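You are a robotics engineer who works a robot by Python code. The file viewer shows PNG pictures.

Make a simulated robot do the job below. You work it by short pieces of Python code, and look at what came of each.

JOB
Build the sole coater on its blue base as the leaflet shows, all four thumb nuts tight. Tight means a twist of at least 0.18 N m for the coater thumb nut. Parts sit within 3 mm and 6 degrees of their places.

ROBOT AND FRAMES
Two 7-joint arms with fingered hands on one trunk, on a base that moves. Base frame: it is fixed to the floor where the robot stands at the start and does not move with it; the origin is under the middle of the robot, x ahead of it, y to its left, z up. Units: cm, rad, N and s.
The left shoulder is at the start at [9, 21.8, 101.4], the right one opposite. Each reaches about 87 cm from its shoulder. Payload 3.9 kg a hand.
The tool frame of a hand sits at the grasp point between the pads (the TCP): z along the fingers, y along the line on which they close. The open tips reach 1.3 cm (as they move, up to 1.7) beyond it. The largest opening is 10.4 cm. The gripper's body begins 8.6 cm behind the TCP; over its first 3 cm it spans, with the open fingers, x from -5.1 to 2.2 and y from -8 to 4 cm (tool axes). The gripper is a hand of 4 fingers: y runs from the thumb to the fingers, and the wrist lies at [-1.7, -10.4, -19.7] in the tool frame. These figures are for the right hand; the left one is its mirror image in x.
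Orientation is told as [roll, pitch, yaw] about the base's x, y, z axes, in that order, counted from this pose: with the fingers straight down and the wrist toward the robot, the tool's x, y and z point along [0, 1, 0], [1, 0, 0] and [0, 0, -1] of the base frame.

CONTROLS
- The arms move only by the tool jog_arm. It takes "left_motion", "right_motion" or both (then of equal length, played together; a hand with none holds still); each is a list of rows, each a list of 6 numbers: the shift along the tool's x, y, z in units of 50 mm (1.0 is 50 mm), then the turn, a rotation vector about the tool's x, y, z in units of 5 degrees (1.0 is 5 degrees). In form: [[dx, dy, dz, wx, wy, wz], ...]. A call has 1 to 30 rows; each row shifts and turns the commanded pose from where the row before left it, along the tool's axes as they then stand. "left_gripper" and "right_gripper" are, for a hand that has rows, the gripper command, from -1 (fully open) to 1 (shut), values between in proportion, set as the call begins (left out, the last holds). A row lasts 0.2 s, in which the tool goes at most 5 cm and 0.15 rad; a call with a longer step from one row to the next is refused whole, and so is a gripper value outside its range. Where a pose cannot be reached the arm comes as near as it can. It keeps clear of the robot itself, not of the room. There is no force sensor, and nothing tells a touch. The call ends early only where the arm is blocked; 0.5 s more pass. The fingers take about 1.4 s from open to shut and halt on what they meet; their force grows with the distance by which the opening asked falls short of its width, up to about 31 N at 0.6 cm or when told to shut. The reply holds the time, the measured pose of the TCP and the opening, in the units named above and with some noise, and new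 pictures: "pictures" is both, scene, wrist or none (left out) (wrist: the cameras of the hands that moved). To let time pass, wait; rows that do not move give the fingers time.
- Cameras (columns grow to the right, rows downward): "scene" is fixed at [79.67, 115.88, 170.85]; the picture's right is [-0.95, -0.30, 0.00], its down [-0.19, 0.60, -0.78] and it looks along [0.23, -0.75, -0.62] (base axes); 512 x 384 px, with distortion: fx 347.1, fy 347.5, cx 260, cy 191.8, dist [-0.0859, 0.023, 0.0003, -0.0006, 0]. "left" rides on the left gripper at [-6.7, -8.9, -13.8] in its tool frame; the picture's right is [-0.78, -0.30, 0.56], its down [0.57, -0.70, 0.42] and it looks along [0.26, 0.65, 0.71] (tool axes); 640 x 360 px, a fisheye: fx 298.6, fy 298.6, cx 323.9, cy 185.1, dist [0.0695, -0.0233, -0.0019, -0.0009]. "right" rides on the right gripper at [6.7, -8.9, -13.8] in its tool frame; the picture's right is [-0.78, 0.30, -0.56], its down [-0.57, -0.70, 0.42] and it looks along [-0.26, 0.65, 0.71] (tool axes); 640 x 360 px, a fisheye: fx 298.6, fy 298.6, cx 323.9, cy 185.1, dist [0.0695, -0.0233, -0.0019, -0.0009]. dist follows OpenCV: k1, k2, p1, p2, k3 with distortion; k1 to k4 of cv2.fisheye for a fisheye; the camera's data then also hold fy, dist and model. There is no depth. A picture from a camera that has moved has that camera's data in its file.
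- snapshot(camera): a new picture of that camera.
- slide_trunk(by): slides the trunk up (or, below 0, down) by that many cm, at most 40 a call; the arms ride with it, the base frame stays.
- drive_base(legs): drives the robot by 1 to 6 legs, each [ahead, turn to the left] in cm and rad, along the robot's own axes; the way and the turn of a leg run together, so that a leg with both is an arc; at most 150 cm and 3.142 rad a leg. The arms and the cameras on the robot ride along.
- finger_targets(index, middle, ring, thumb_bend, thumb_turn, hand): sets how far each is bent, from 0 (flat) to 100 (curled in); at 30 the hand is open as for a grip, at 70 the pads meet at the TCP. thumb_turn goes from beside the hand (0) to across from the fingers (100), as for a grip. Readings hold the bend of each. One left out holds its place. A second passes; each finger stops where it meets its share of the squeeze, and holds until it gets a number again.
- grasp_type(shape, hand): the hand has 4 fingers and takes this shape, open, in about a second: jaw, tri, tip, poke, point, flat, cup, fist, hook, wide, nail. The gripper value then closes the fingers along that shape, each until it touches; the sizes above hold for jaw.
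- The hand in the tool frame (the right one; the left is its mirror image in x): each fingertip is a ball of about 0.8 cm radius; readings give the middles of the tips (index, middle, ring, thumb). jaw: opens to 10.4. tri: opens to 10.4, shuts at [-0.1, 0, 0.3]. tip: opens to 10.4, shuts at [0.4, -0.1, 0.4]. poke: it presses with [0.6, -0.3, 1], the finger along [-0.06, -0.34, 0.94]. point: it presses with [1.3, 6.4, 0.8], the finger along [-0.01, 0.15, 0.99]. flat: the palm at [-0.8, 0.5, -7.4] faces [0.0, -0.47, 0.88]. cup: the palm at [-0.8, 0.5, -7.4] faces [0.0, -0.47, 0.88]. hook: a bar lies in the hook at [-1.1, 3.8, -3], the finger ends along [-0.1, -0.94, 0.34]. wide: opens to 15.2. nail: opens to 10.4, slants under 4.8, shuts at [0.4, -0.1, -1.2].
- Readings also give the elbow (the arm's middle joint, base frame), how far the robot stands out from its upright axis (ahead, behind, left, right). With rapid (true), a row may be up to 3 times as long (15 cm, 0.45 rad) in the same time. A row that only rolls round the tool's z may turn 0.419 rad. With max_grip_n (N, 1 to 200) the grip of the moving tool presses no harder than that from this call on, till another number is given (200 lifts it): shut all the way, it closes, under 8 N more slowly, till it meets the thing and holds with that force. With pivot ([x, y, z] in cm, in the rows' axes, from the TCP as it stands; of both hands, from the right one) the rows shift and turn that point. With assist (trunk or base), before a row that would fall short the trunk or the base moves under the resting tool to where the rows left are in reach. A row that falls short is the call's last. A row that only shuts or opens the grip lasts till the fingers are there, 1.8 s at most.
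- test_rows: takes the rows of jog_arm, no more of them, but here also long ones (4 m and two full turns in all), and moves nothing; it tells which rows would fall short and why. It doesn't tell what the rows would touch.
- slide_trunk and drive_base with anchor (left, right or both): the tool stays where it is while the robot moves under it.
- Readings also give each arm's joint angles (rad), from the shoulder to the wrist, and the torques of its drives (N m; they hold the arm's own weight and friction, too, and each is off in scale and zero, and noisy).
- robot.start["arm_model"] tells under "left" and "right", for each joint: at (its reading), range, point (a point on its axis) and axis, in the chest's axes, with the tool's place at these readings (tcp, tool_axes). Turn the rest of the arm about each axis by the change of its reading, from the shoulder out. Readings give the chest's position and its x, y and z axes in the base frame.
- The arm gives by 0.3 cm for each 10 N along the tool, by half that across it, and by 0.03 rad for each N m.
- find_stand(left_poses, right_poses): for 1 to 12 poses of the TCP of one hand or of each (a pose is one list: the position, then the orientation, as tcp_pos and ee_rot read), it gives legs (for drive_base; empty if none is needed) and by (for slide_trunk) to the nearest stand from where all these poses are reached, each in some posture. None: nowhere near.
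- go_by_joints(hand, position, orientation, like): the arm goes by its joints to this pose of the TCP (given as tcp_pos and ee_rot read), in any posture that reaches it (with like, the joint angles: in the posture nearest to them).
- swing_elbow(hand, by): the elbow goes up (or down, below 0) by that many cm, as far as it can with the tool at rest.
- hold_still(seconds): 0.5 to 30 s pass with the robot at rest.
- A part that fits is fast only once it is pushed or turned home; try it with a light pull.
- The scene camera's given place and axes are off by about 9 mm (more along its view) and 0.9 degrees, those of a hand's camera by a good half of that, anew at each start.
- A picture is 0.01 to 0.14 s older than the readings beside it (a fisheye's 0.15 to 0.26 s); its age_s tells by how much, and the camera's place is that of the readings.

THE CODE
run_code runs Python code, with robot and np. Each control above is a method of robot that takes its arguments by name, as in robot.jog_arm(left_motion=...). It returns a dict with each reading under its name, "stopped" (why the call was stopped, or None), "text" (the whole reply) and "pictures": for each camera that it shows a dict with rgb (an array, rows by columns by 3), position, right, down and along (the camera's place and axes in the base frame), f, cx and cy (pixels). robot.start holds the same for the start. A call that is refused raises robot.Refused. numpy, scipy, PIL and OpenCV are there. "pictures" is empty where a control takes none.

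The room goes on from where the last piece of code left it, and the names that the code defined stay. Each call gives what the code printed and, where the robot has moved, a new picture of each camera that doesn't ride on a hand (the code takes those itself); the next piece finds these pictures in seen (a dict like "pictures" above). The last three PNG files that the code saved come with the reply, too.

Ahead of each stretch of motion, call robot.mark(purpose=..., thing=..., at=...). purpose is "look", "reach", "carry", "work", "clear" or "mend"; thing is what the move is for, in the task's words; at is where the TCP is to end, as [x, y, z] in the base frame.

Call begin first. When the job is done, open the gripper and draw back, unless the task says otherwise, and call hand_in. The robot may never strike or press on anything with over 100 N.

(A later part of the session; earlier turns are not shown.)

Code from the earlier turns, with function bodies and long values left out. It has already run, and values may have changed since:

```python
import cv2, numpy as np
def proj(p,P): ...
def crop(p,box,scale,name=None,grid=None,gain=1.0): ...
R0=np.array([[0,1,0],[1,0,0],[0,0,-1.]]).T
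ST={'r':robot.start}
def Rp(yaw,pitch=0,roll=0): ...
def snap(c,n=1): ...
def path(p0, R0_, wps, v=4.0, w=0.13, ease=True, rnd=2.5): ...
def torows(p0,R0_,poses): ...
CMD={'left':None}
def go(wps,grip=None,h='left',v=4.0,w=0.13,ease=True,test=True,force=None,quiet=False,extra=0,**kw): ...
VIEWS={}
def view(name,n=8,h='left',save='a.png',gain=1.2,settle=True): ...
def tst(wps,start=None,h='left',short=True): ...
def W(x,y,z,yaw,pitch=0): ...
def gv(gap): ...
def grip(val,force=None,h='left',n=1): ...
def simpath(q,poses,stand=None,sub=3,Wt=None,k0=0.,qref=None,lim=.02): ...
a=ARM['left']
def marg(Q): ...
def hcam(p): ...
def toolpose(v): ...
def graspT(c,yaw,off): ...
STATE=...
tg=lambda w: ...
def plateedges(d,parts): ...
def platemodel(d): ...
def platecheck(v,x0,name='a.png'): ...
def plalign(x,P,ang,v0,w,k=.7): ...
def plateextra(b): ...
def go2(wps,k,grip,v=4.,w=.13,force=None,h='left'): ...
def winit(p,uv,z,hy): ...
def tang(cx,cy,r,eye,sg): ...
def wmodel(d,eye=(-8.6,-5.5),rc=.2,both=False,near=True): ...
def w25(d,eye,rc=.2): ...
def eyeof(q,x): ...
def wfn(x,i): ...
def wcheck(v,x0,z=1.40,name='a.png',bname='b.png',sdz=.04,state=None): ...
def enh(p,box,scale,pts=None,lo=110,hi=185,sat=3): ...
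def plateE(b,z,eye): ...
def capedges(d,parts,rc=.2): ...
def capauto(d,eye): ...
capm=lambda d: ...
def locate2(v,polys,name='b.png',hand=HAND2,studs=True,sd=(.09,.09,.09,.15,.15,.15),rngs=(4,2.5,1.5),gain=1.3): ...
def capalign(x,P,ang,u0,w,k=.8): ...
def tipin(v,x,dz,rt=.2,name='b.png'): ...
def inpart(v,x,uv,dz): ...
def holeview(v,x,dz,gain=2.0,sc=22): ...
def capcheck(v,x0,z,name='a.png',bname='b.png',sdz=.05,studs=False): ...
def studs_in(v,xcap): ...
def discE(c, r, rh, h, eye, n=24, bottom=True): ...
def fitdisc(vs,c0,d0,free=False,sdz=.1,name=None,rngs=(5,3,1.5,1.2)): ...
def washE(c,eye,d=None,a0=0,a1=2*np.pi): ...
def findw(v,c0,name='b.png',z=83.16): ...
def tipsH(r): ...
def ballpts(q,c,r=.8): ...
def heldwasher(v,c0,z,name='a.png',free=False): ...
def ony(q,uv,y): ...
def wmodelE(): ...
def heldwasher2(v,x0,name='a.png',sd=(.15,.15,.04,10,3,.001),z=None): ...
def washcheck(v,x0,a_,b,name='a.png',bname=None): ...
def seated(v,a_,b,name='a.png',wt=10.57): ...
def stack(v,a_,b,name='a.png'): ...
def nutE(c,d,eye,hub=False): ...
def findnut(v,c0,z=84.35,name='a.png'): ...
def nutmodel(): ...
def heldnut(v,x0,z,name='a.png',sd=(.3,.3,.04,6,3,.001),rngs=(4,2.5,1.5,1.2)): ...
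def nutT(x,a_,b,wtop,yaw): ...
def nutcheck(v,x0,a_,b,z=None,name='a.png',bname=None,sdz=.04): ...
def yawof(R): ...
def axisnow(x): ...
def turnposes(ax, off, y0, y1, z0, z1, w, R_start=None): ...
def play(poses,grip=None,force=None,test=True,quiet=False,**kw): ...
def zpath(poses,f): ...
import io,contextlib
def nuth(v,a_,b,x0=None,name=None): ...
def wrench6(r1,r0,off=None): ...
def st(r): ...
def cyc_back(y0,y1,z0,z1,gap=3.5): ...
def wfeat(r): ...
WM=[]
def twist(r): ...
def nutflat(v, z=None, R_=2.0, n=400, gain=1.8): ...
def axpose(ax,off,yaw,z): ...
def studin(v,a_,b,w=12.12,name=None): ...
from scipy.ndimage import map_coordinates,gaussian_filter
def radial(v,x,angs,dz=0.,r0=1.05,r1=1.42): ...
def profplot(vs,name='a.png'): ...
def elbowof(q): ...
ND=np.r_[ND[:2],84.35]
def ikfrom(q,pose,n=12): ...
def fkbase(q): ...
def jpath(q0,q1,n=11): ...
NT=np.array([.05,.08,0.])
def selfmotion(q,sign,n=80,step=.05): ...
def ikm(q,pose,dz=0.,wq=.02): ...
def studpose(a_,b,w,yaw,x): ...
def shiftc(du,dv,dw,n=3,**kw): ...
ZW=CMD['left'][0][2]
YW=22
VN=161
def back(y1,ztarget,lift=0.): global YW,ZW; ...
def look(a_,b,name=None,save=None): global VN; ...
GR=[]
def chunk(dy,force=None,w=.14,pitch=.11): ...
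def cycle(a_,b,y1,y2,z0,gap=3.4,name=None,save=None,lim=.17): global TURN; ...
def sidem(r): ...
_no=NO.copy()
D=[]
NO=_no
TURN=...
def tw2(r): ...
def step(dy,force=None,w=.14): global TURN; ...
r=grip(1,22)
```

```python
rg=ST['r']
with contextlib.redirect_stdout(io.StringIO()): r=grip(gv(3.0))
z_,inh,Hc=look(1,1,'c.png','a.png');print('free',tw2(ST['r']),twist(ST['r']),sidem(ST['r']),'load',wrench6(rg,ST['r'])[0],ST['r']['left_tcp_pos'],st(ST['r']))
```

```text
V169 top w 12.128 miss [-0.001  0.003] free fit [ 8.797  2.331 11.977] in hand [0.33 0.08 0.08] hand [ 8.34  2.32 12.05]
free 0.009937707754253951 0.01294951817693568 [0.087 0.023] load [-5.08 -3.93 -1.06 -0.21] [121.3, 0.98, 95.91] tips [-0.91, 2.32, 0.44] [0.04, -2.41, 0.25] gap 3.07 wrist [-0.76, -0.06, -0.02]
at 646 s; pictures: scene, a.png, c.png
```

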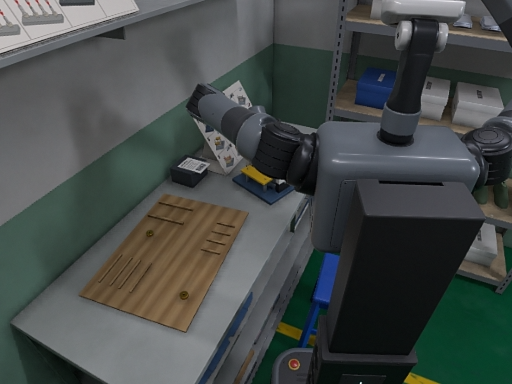

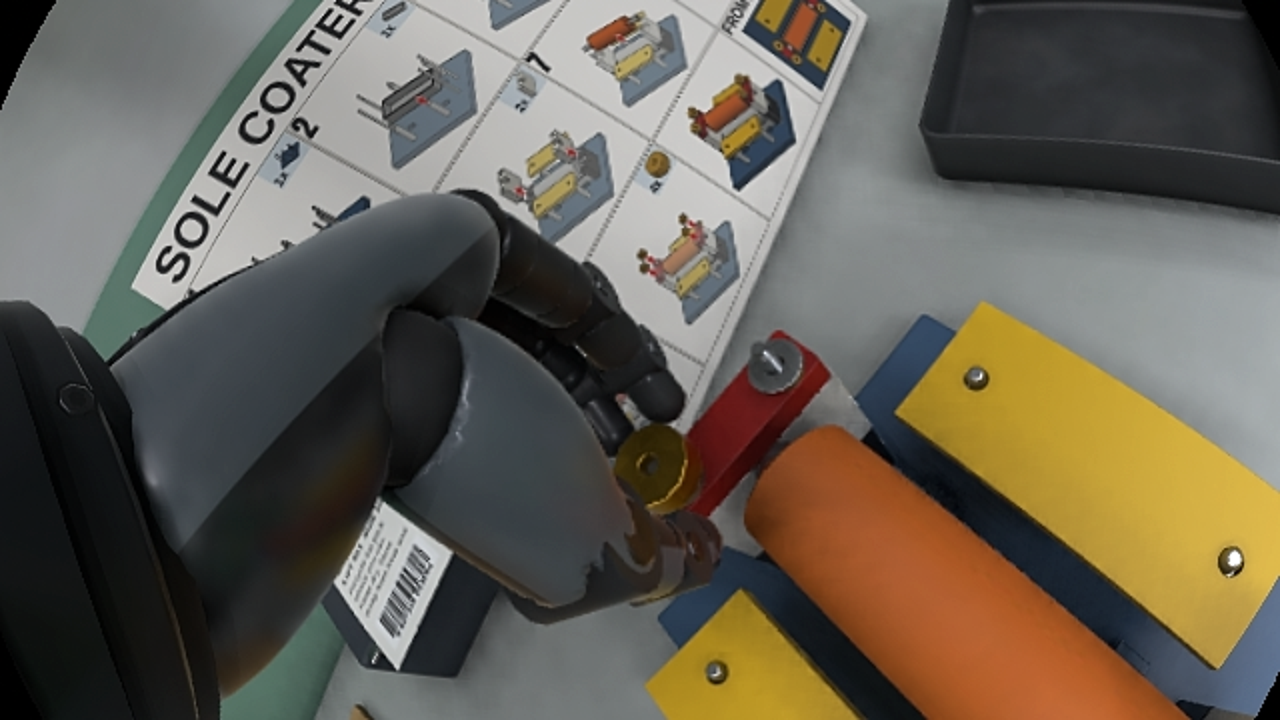

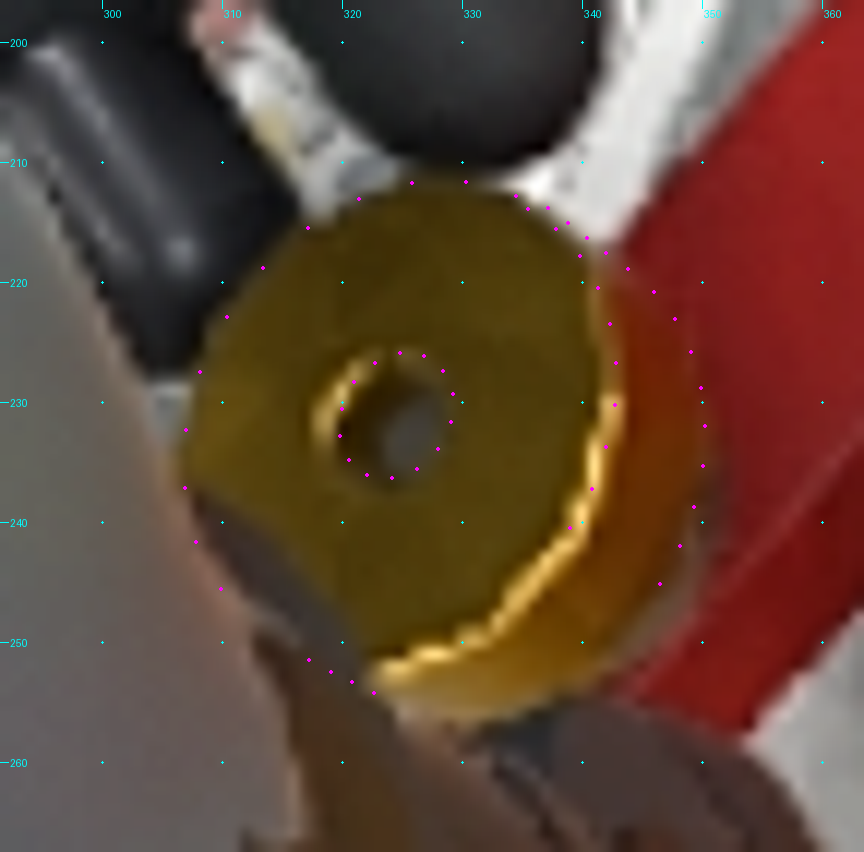

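```python
def corners(v,z=None,rng=(-160,-60)):
    # phase (deg, mod 30) of the nut's corners, from the bright chamfer of its top, in hand axes and in the room
    with contextlib.redirect_stdout(io.StringIO()):
        x=heldnut(v,[.2,.05,.05,3.5,-1.5,0],.05,None,sd=(.3,.3,.06,.001,.001,.001))
    q=hcam(VIEWS[v]);im=np.float32(VIEWS[v]['rgb']);L=im[...,0]+im[...,1];rr=np.linspace(1.0,1.42,43);an=np.arange(rng[0],rng[1],2.);R_=[];Wg=[]
    for th in np.radians(an):
        uv=proj(q,np.c_[x[0]+rr*np.cos(th),x[1]+rr*np.sin(th),np.full(len(rr),x[2])]);pr=map_coordinates(L,[uv[:,1],uv[:,0]],order=3)
        k=np.argmax(pr);base=max(pr[:k+1].min(),pr[k:].min());w=np.clip(pr-(base+pr[k])/2,0,None)
        R_.append((w@rr)/max(w.sum(),1e-6));Wg.append(min(pr[k]-base,60.) if 2<k<40 else 0.)
    R_=np.array(R_);Wg=np.array(Wg);th=np.radians(an);A=np.c_[np.ones(len(an)),np.cos(th),np.sin(th),np.cos(12*th),np.sin(12*th)]
    c=np.linalg.lstsq(A*Wg[:,None],R_*Wg,rcond=None)[0];ph=np.degrees(np.arctan2(c[4],c[3]))/12%30;yw=np.degrees(VIEWS[v]['read']['left_ee_rot'][2])
    print(v,'amp %.3f'%np.hypot(c[3],c[4]),'phase in hand %.1f'%ph,'in room %.1f'%((ph+yw)%30),'n',(Wg>15).sum());return (ph+yw)%30
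corners('V169',rng=(-200,-70))
AX=axisnow([.33,.08,0]);NO=np.array([.12,.2,.08])
r=play([axpose(AX,NO,YW,ZW-.05)]*3,grip=gv(.9),force=200,quiet=True);ZW-=.05;print(r['left_fingertips'],r['left_finger_gap'],sidem(r),tw2(r))
step(40,w=.14)
rg=ST['r']
with contextlib.redirect_stdout(io.StringIO()): r=grip(gv(3.0))
z_,inh,Hc=look(1,1,'c.png','a.png');print('free',tw2(ST['r']),sidem(ST['r']),'load',wrench6(rg,ST['r'])[0],ST['r']['left_tcp_pos']);corners('V170',rng=(-200,-70))
```

```text
V169 amp 0.023 phase in hand 1.6 in room 16.2 n 57
[[-0.77, 1.53, 0.2], [1.04, 1.69, 0.29], [3.01, -0.67, -6.01], [0.07, -1.59, 0.16]] 1.95 [-0.191 -0.043] 0.0031957499904655988
yaw -85 TURN 1238 tcp [121.09, 1.01, 95.69] tips [-0.82, 1.22, 0.24] [1.04, 1.69, 0.29] [-0.48, -1.24, 0.24] side [-0.15  0.79] twist 0.113
V170 top w 12.100 miss [0.023 0.055] free fit [ 8.575  2.404 12.274] in hand [0.11 0.19 0.01] hand [ 8.48  2.34 12.09]
free -0.030286917020986123 [ 0.111 -0.053] load [ 3.8   2.86  7.06 -0.07] [121.25, 0.88, 95.8]
V170 amp 0.018 phase in hand 10.5 in room 15.4 n 63
at 651 s; pictures: scene, a.png, c.png
```

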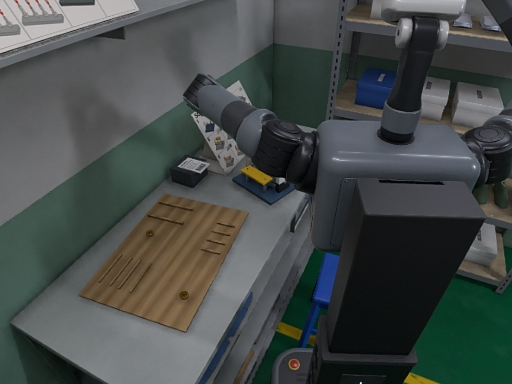

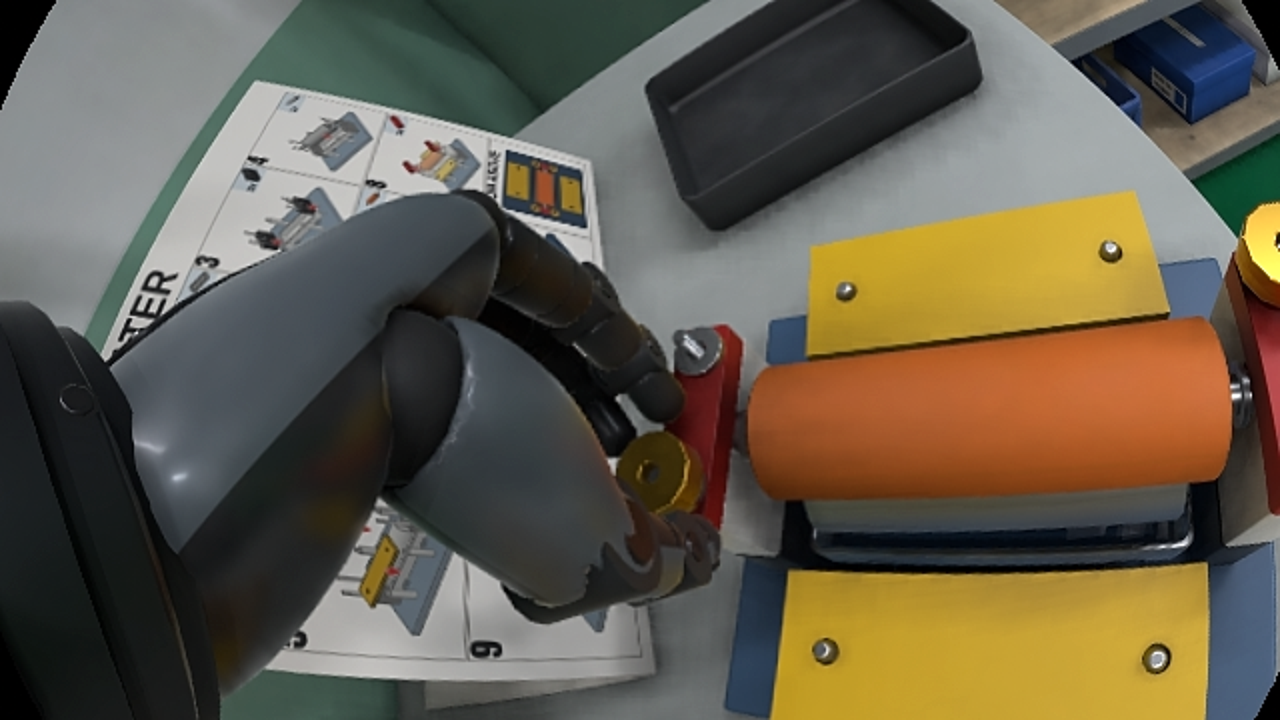

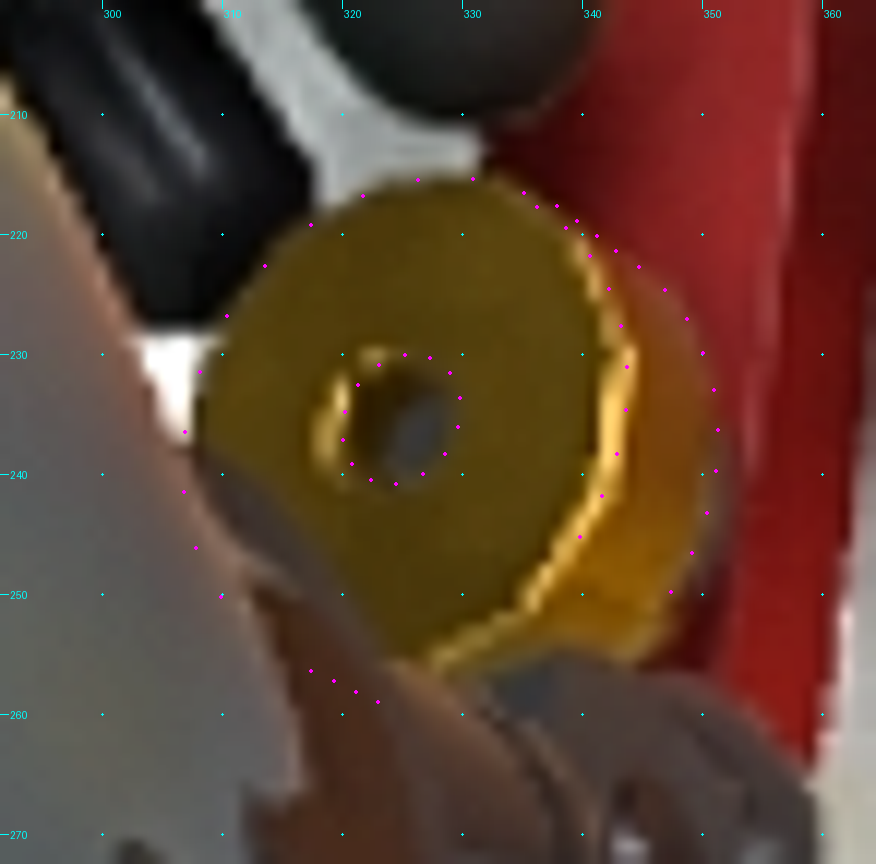

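```python
AX=axisnow([.11,.19,0]);NO=np.array([.08,.11,.08])
r=play(turnposes(AX,NO,YW,-92,ZW,ZW-.06,.07),grip=1,force=200,quiet=True);YW=-92;ZW-=.06;print(r['left_fingertips'],r['left_finger_gap'],sidem(r),tw2(r))
step(23,w=.14);step(23,w=.14)
rg=ST['r'];sn=snap('left',4)
with contextlib.redirect_stdout(io.StringIO()): r=grip(gv(3.2))
z_,inh,Hc=look(1,1,'c.png');print('free',tw2(ST['r']),sidem(ST['r']),'load',wrench6(rg,ST['r'])[0],ST['r']['left_tcp_pos']);corners('V171',rng=(-200,-70))
crop(sn,(280,190,380,270),10,'b.png',None,1.8)
```

```text
[[-0.86, 1.54, 0.4], [1.14, 1.52, 0.39], [3.01, -0.76, -5.63], [0.07, -1.66, 0.18]] 1.74 [ 0.351 -0.378] 0.052148508665086836
yaw -115 TURN 1261 tcp [121.62, 0.98, 95.71] tips [-0.86, 1.54, 0.4] [1.08, 1.38, 0.29] [-0.34, -1.67, 0.13] side [ 0.16 -0.88] twist 0.130
yaw -138 TURN 1284 tcp [121.65, 0.98, 95.7] tips [-0.86, 1.54, 0.4] [1.08, 1.38, 0.29] [-0.34, -1.67, 0.13] side [ 0.03 -1.05] twist 0.192
V171 top w 12.029 miss [0.077 0.02 ] free fit [ 8.754  2.327 12.045] in hand [0.04 0.19 0.14] hand [ 8.6   2.42 11.89]
free 0.01924160173406351 [-0.037  0.021] load [-2.91  2.81 -1.24 -0.28] [121.5, 1.14, 95.62]
V171 amp 0.011 phase in hand 5.0 in room 16.8 n 31
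at 657 s; pictures: scene, c.png, b.png
```

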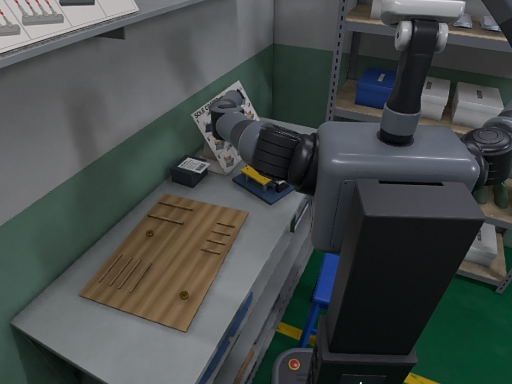

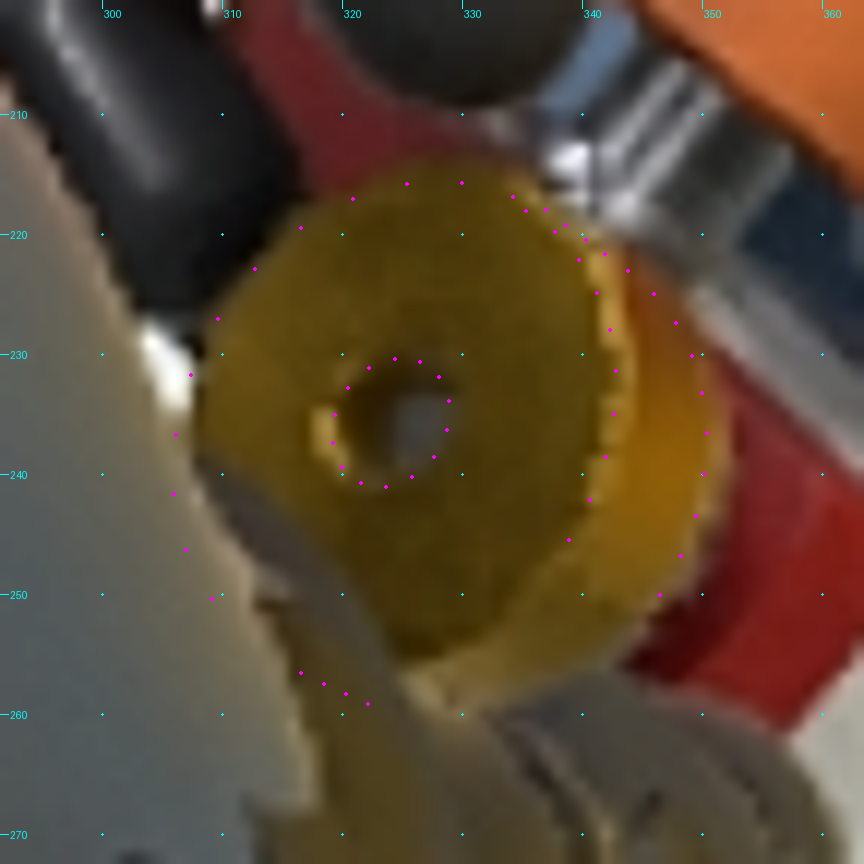

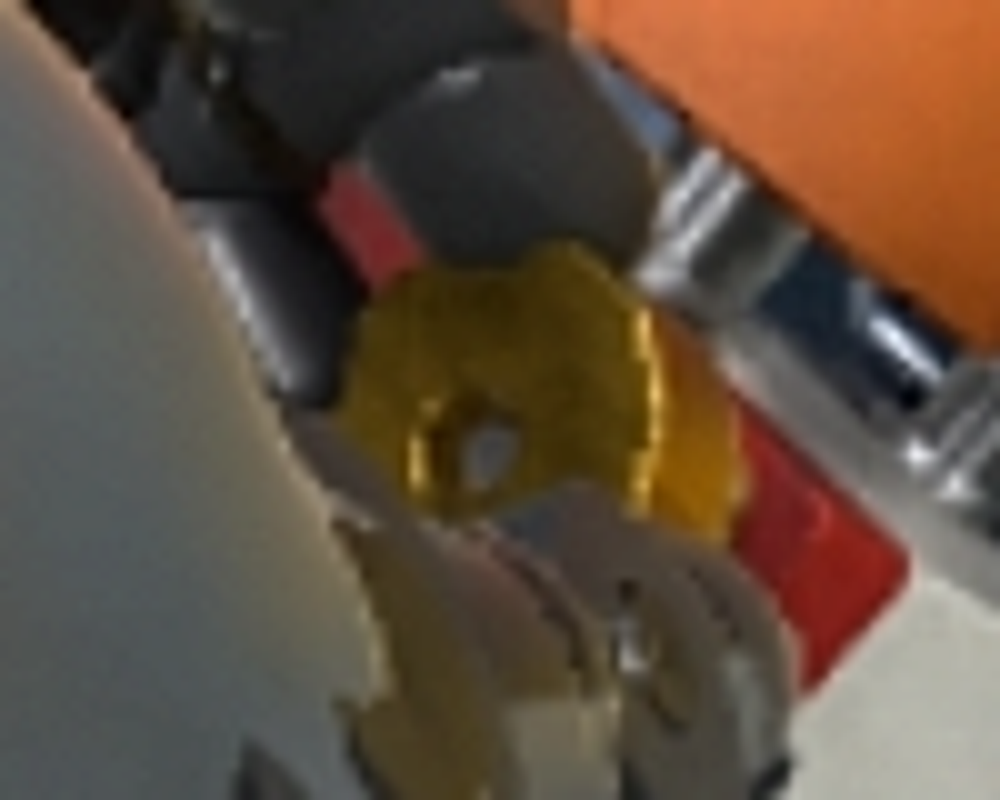

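```python
def jac(r,off):
    q=np.array(r['left_joint angles']);t,R_,Ps,As=a.fk(q);t=t+R_@np.array([off[1],off[0],.35]);RH=R_@R0
    return np.c_[np.cross(As,t-Ps)@RH/100,As@RH]
np.set_printoptions(linewidth=170,suppress=True)
print(jac(VIEWS['V171']['read'],[.08,.1]).round(3))
G_={round(t_):r for t_,r in GR};print(G_.keys())
tp=[-.12,-.42];tr=[.1,.08]
PAIRS=[('n1 free',VIEWS['V127']['read'],VIEWS['V128']['read'],tp),('n1 free',VIEWS['V133']['read'],VIEWS['V134']['read'],tp),('n1 free',VIEWS['V136']['read'],VIEWS['V137']['read'],tp),
('n1 free',VIEWS['V139']['read'],VIEWS['V137']['read'],tp),('n1 free',VIEWS['V131']['read'],VIEWS['V137']['read'],tp),('n1 12N',VIEWS['V142']['read'],VIEWS['V137']['read'],[.04,-.53]),('n1 25N',VIEWS['V145']['read'],VIEWS['V146']['read'],[-.25,.05]),
('n1 tri',VIEWS['V150']['read'],VIEWS['V146']['read'],[.14,-.08]),('n1 tri',VIEWS['V151']['read'],VIEWS['V146']['read'],[.14,-.15]),
('n2 free',G_[649],VIEWS['V163']['read'],tr),('n2 free',G_[812],VIEWS['V164']['read'],tr),('n2 free',G_[975],VIEWS['V165']['read'],tr),('n2 1138',G_[1138],VIEWS['V167']['read'],tr),
('n2 22N',G_[1198],VIEWS['V169']['read'],[.35,-.2]),('n2 gv',G_[1238],VIEWS['V170']['read'],[.2,.35]),('n2 full',G_[1284],VIEWS['V171']['read'],[.05,0])]
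for nm,r1,r0,off in PAIRS:
    J=jac(r1,off);dt=np.array(r1['left_joint torques'])-np.array(r0['left_joint torques'])
    sd=np.array([.7,.7,.5,.5,.08,.08,.04]);pr=np.array([30,30,30,.05,.05,2.]);A=np.r_[J/sd[:,None],np.diag(1/pr)]
    F=np.linalg.lstsq(A,np.r_[dt/sd,np.zeros(6)],rcond=None)[0]
    print('%-8s'%nm,'yaw %4.0f'%np.degrees(r1['left_ee_rot'][2]),'dt',dt.round(2),'F',F[:3].round(1),'T %.2f'%-F[5],'thumb',r1['left_fingertips'][3][0],'res',(dt-J@F).round(2)[:4])
```

```text
[[ 0.35   0.268  0.596  0.846 -0.443 -0.297]
 [-0.604  0.313  0.213  0.43   0.24   0.87 ]
 [ 0.244  0.087  0.252  0.139 -0.97   0.199]
 [ 0.366 -0.206  0.015 -0.077 -0.21  -0.975]
 [ 0.203 -0.094  0.05  -0.455 -0.863  0.222]
 [ 0.061  0.216  0.015  0.772 -0.257  0.582]
 [ 0.013 -0.036  0.009 -0.602  0.     0.799]]
dict_keys([649, 812, 866, 921, 975, 1016, 1056, 1097, 1138, 1168, 1198, 1238, 1261, 1284])
n1 free  yaw -166 dt [-1.55 -2.1  -1.33 -0.07  0.22 -0.15  0.02] F [ 1.6 -0.9 -3.3] T 0.01 thumb 0.0 res [ 0.2  -0.82 -0.01  0.25]
n1 free  yaw -165 dt [ 1.01 -0.61  0.69  0.13  0.01  0.86 -0.05] F [ 2.1  3.2 -1.1] T -0.07 thumb -0.05 res [ 0.17  0.24 -0.16  0.3 ]
n1 free  yaw -165 dt [ 1.41 -0.32  0.9  -0.57 -0.13  1.   -0.11] F [ 1.6  4.1 -0.8] T -0.04 thumb 0.01 res [ 0.15  0.14 -0.19 -0.06]
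n1 free  yaw -165 dt [ 2.23 -0.86  1.93 -0.16  0.12  0.9  -0.04] F [2.2 3.4 1.3] T -0.04 thumb -0.01 res [ 0.01 -0.25  0.08 -0.05]
n1 free  yaw -165 dt [-0.59 -1.16 -0.62  1.36  0.26 -0.16  0.08] F [ 1.3 -1.2 -1.4] T -0.03 thumb 0.01 res [ 0.34 -0.07 -0.1   0.66]
n1 12N   yaw -165 dt [ 0.68 -2.26  0.73  1.05  0.26  0.36 -0.12] F [ 2.8  1.3 -0.9] T 0.15 thumb -0.17 res [ 0.2  -0.53  0.12  0.25]
n1 25N   yaw -140 dt [ 2.02  2.01  1.63 -2.91 -0.85  1.85 -0.33] F [ 4.7  8.2 -2.2] T 0.03 thumb -0.28 res [-0.29  1.41 -0.25 -0.19]
n1 tri   yaw -130 dt [-0.38 -2.39  0.32  0.74 -0.01  0.27 -0.01] F [ 3.2 -0.2 -2.9] T 0.06 thumb -0.26 res [ 0.06 -0.67  0.12  0.09]
n1 tri   yaw -147 dt [-0.05 -1.85  0.3   2.28  0.48 -0.89 -0.05] F [-0.4 -4.5  2.3] T 0.31 thumb -0.16 res [ 0.02 -0.67  0.27  0.29]
n2 free  yaw -138 dt [ 1.69 -0.24  0.33  0.49  0.04  0.3   0.02] F [0.7 1.1 1.1] T -0.04 thumb -0.09 res [ 0.54 -0.44 -0.19  0.46]
n2 free  yaw -138 dt [ 2.21 -2.77  1.09  0.67  0.39  0.41  0.  ] F [2.9 1.2 0.2] T 0.01 thumb -0.04 res [ 0.76 -1.46  0.25 -0.14]
n2 free  yaw -138 dt [ 1.41  1.29 -0.02  0.36 -0.07  0.36  0.01] F [-0.1  1.4  1.4] T -0.06 thumb -0.03 res [ 0.22  0.47 -0.5   0.7 ]
n2 1138  yaw -138 dt [ 0.42 -2.56  0.61  1.01  0.45 -0.72  0.04] F [ 0.9 -3.2  1. ] T 0.13 thumb -0.02 res [ 0.34 -1.07  0.44 -0.17]
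n2 22N   yaw  -45 dt [ 1.7  -3.62  2.28  1.88 -0.18  1.72  0.05] F [ 0.1 -6.9 -2. ] T 0.21 thumb -0.11 res [ 0.31  0.77  0.15 -0.41]
n2 gv    yaw  -85 dt [ 2.61  3.71  0.73 -2.67 -0.33 -0.5  -0.18] F [-2.6  4.1  7.1] T 0.08 thumb -0.48 res [-0.06 -0.3   0.34  0.08]
n2 full  yaw -138 dt [-0.83 -3.21 -0.63  1.31  0.19 -1.07 -0.06] F [ 0.1 -4.1 -1.3] T 0.27 thumb -0.34 res [ 0.89 -1.34  0.08  0.17]
at 657 s; pictures: none, as the robot has not moved
```

```python
def brisk(dy,n,force=None):
    global YW,TURN,AX
    rows=[[0,0,0,0,0,dy/n/5.]]*n
    t_=robot.test_rows(left_motion=rows)['text']
    if 'every row' not in t_: print('NOT RUN',t_[:200]);return
    r=robot.jog_arm(left_motion=rows);ST['r']=r;YW-=dy;TURN+=dy;CMD['left']=(CMD['left'][0],Rp(YW));GR.append((TURN,r))
    if r['stopped']: print(r['stopped'])
    print('t',r['time_s'],'yaw',np.degrees(r['left_ee_rot']).round(1),'tcp',r['left_tcp_pos'],'tips',r['left_fingertips'][0],r['left_fingertips'][1],r['left_fingertips'][3],'side',sidem(r).round(2),'twist %.3f'%tw2(r));return r
def Tof(r1,r0,off):
    J=jac(r1,off);dt=np.array(r1['left_joint torques'])-np.array(r0['left_joint torques'])
    sd=np.array([.7,.7,.5,.5,.08,.08,.04]);pr=np.array([30,30,30,.05,.05,2.]);A=np.r_[J/sd[:,None],np.diag(1/pr)]
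    F=np.linalg.lstsq(A,np.r_[dt/sd,np.zeros(6)],rcond=None)[0];print('F',F[:3].round(1),'T raw %.2f'%-F[5],'corrected %.2f'%(-F[5]+.018*F[1]),'dt',dt[4:].round(2))
back(-75,95.66)
z_,inh,Hc=look(1,1);ph0=corners('V%d'%(VN-1),rng=(-200,-70))
r=grip(1,200);print(sidem(r))
rg=brisk(63,5)
with contextlib.redirect_stdout(io.StringIO()): r=grip(gv(3.2))
z_,inh,Hc=look(1,1,'c.png');Tof(rg,ST['r'],[.05,0]);corners('V%d'%(VN-1),rng=(-200,-70));print(ST['r']['left_tcp_pos'])
```

```text
back: tcp [121.39, 0.83, 95.67] q [1.426, 1.126, -2.056, 1.445, 0.965, -0.344, 1.239]
V172 top w 12.142 miss [0.009 0.038] free fit [ 8.831  2.298 11.962] in hand [0.1  0.11 0.16] hand [ 8.54  2.34 11.99]
V172 amp 0.015 phase in hand 27.4 in room 11.8 n 63
t 660.7 gap 1.76 tips [[-0.86, 1.62, 0.35], [1.09, 1.64, 0.4], [3.02, -0.74, -5.53], [-0.07, -1.69, 0.36]] bend [64.0, 64.0, 96.0, 63.0, 100.0] tcp [121.38, 0.84, 95.62] None
[-0.257  0.086]
t 662.7 yaw [   0.1   -0.3 -137.8] tcp [121.33, 1.13, 95.65] tips [-0.8, 1.24, 0.23] [1.05, 1.42, 0.28] [-0.58, -1.52, 0.18] side [-0.65  2.13] twist 0.256
V173 top w 12.005 miss [-0.039 -0.01 ] free fit [ 8.64   2.288 12.009] in hand [-0.01  0.1   0.05] hand [ 8.54  2.31 11.96]
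F [ 4.9  9.3 -2.5] T raw 0.09 corrected 0.26 dt [-0.08  2.21 -0.37]
V173 amp 0.012 phase in hand 17.1 in room 29.0 n 39
[121.4, 0.9, 95.65]
at 665 s; pictures: scene, c.png
```

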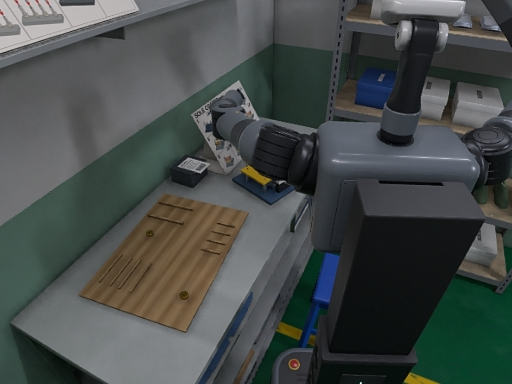

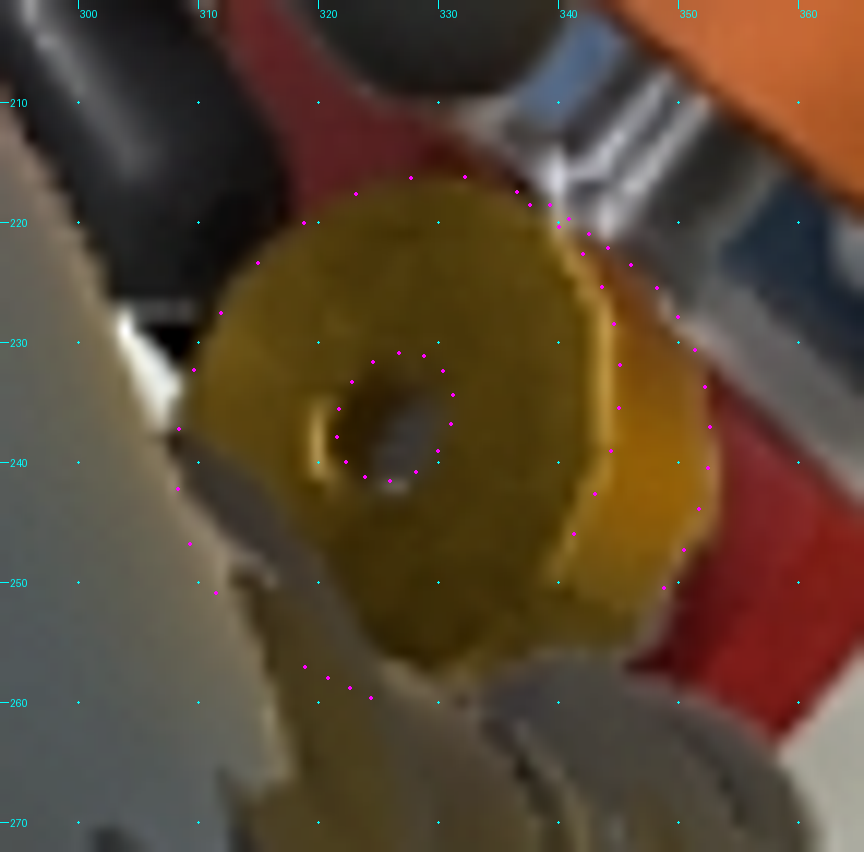

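```python
STATE[('nut',1,1)]=True
r=ST['r'];CMD['left']=(np.array(r['left_tcp_pos']),CMD['left'][1]);p0,Rr=CMD['left']
YP=-178;g=graspT(ND,YP,NT);hv=(g[0]+[-.2,.2,2.9],g[1])
wps=[(p0+[0,0,2.4],Rr),W(118.5,20,98.5,-150),W(119,48,92,-172),(hv[0]+[-.2,-3,1.],Rp(YP)),hv]
ps=path(p0,Rr,wps+[g,hv],4.,.13,True)
t_=robot.test_rows(left_motion=torows(p0,Rr,ps)[:30])['text'];print(len(ps),t_[:200])
Q,E=simpath(r['left_joint angles'],ps);print(marg(Q),E.max(),Q[-1].round(2))
if 'every row' in t_:
    robot.mark(purpose='reach',thing='third thumb nut',at=[float(v) for v in g[0].round(1)])
    r=go(wps,v=4.,grip=gv(3.6))
    v='V%d'%VN;VN+=1;p=view(v,8);c=findnut(v,ND,name='b.png')
```

```text
20 every row is in reach
left fingertips at the last pose, as now bent (base frame): [[117.8, 66.6, 86.9], [117.8, 64.6, 86.9], [120.9, 62.8, 92.7], [122.6, 65.8, 87.0]]
(np.float64(0.12059407629684715), np.int64(5)) 3.1877865147269095e-07 [ 0.48  2.02 -1.8   1.93  2.72 -0.81 -2.82]
t 668.9 rows 19 tcp [120.02, 65.89, 87.08] [   0.2    0.1 -178.2] err [ 0.15  0.08 -0.17] gap 3.4 q [0.445, 2.002, -1.768, 1.911, 2.728, -0.803, -2.829] elbow [121.91, 65.42, 140.87]
nut [119.898  65.818  84.35 ] [0.011 0.01 ] n 40/44 med 0.28 in hand [ 0.117  0.068 -2.728] tcp [120.01   65.891  87.078]
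at 669 s; pictures: scene, a.png, b.png
```

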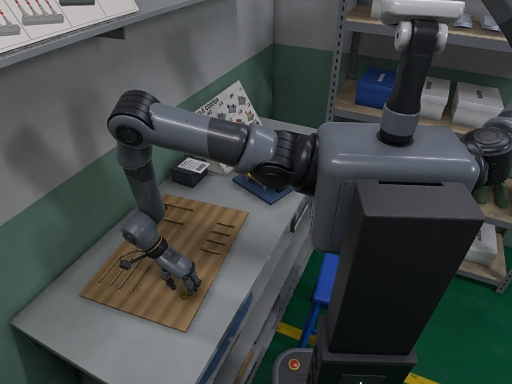

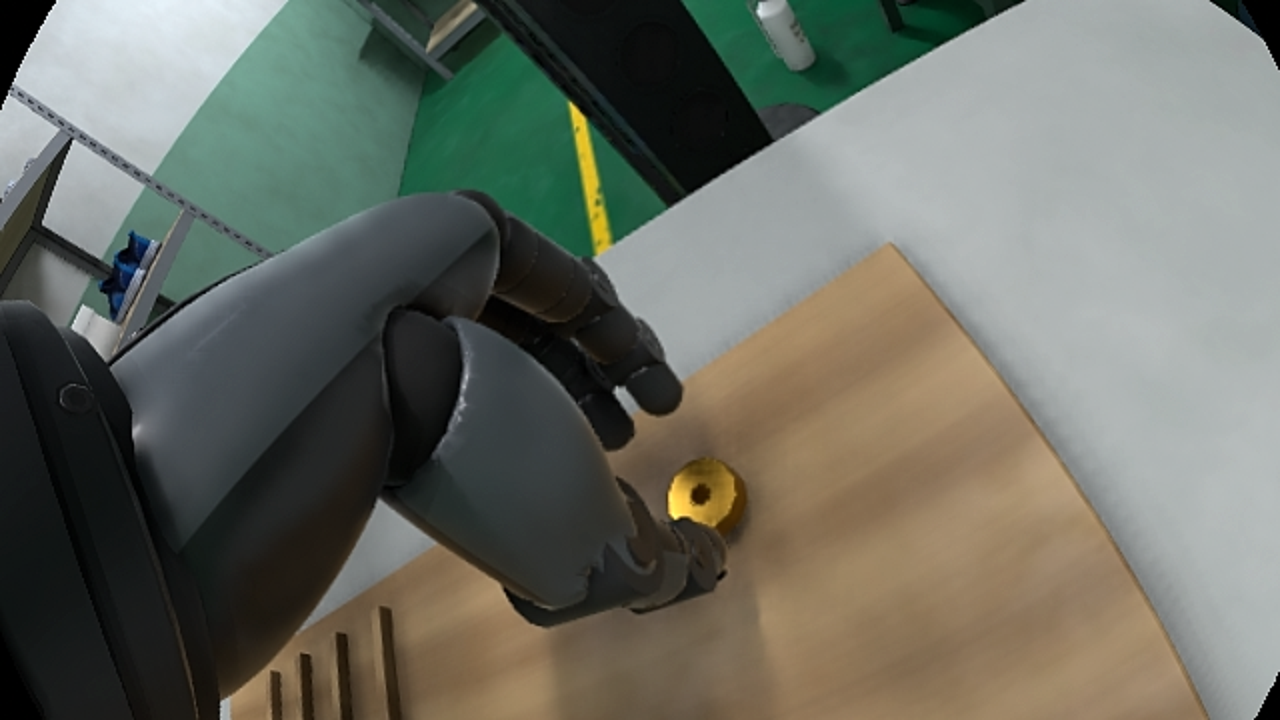

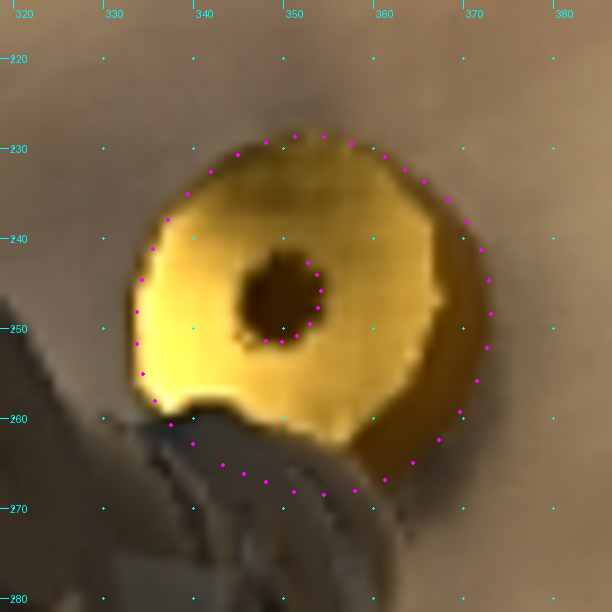

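```python
t,R=toolpose(v);inh=(R@R0).T@(c-t);p0,Rr=CMD['left'];d=Rr@R0@(inh-[.08,.08,.08]);print(d)
r=go([(p0+d,Rr)],v=1.1)
if r:
    r=grip(1,10)
    v='V%d'%VN;VN+=1;p=view(v,8);ZN=84.35-toolpose(v)[0][2];print(ZN)
    xn=heldnut(v,[.1,.08,ZN,3,-1,0],ZN,'b.png')
    p0,Rr=CMD['left'];q0=ST['r']['left_joint angles']
    tgt=studpose(-1,1,13.8,35,xn)
    wps=[(p0+[0,0,2.2],Rp(-176)),W(118,48,92,-155),W(111,24,98.5,-122),W(107.5,13,99,-70),W(106.4,9.5,98.4,0),tgt]
    ps=path(p0,Rr,wps,4.8,.149,True);Q,E=simpath(q0,ps)
    print(len(ps),marg(Q),E.max().round(2),'min|q6|',abs(Q[:,5]).min().round(2),'maxstep',abs(np.diff(Q,axis=0)).max().round(2),Q[-1].round(2),tgt[0])
    print(tst(ps[::2]+[ps[-1]]))
    for y2 in(-160,-170,-180): print(y2,tst(ps[::3]+[ps[-1]]+[studpose(-1,1,12.2,y,xn) for y in np.linspace(35,y2,8)]+[studpose(-1,1,12.2,y,xn) for y in np.linspace(y2,35,8)[1:]]))
```

```text
[-0.038  0.011 -2.808]
t 670.5 rows 4 tcp [120.13, 65.77, 84.35] [   0.1    0.1 -178.1] err [ 0.3  -0.05 -0.09] gap 3.4 q [0.429, 1.906, -1.778, 1.838, 2.758, -0.773, -2.855] elbow [122.27, 64.52, 138.41]
t 672.0 gap 1.88 tips [[-0.75, 1.79, 0.33], [1.08, 1.72, 0.42], [2.98, -0.68, -5.82], [0.05, -1.63, 0.37]] bend [62.0, 63.0, 98.0, 63.0, 100.0] tcp [120.15, 65.73, 84.38] None
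-0.08673130858434774
held nut [ 0.267 -0.014 -0.082  1.035 -2.687 -0.   ] [0.027 0.016 0.038 1.107 1.328 0.001] n 51/54 med 0.28
30 (np.float64(0.02078258086430984), np.int64(6)) 0.0 min|q6| 0.34 maxstep 0.5 [ 1.14  0.71 -1.31  1.48  1.2  -1.99  2.91] [105.99    8.85   97.665]
ok
-160 ok
-170 ok
-180 ok
at 673 s; pictures: scene, a.png, b.png
```

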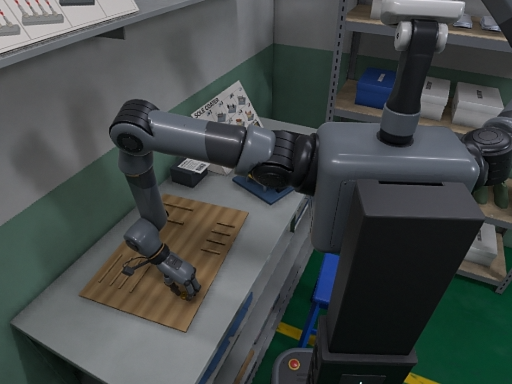

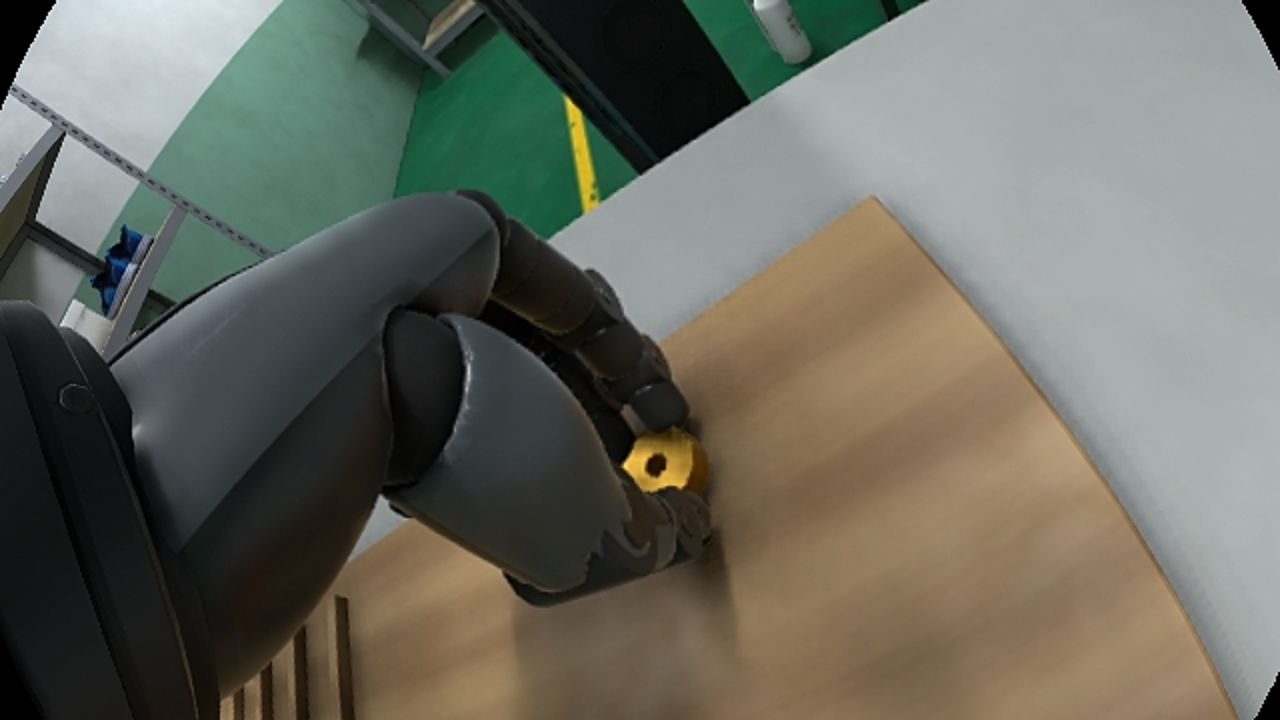

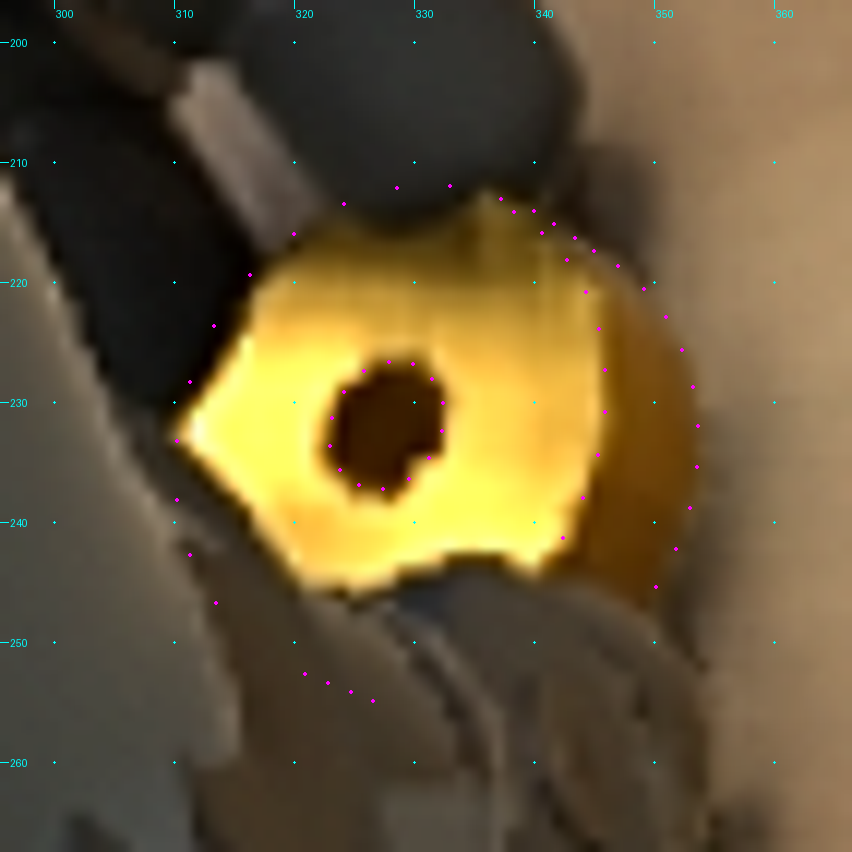

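```python
tgt=studpose(-1,1,13.7,25,xn)
wps=[(p0+[0,0,2.2],Rp(-176)),W(118,48,92,-155),W(111,24,98.5,-122),W(107.5,13,99,-70),W(106.4,9.5,98.4,-5),tgt]
robot.mark(purpose='carry',thing='third thumb nut',at=[106.1,8.9,96.2])
r=go(wps,v=4.8,w=.149)
if r:
    v='V%d'%VN;VN+=1;p=view(v,8)
    xn1,P=nutcheck(v,xn,-1,1,name='c.png',bname='b.png')
```

```text
t 678.6 rows 28 tcp [106.04, 9.01, 97.57] [ 0.1  0.1 24.8] err [0.07 0.12 0.  ] gap 1.67 q [1.033, 0.705, -1.218, 1.548, 0.993, -2.012, 2.745] elbow [113.25, 36.12, 122.23]
held nut [ 0.154 -0.008 -0.09   1.566  0.044 -0.   ] [0.027 0.017 0.038 1.234 1.173 0.001] n 52/54 med 0.39
base shift [-0.027  0.048  0.009  0.021 -0.091 -0.02 ] sd [0.022 0.018 0.022 0.073 0.095 0.053] n 112/112 med 0.15
nut top [-8.75   2.319 13.711] hub [-8.786  2.343 12.291] off [-0.105  0.048] tilt [1.735 0.111] hand [-8.849  2.202 13.801]
at 679 s; pictures: scene, a.png, b.png, c.png
```

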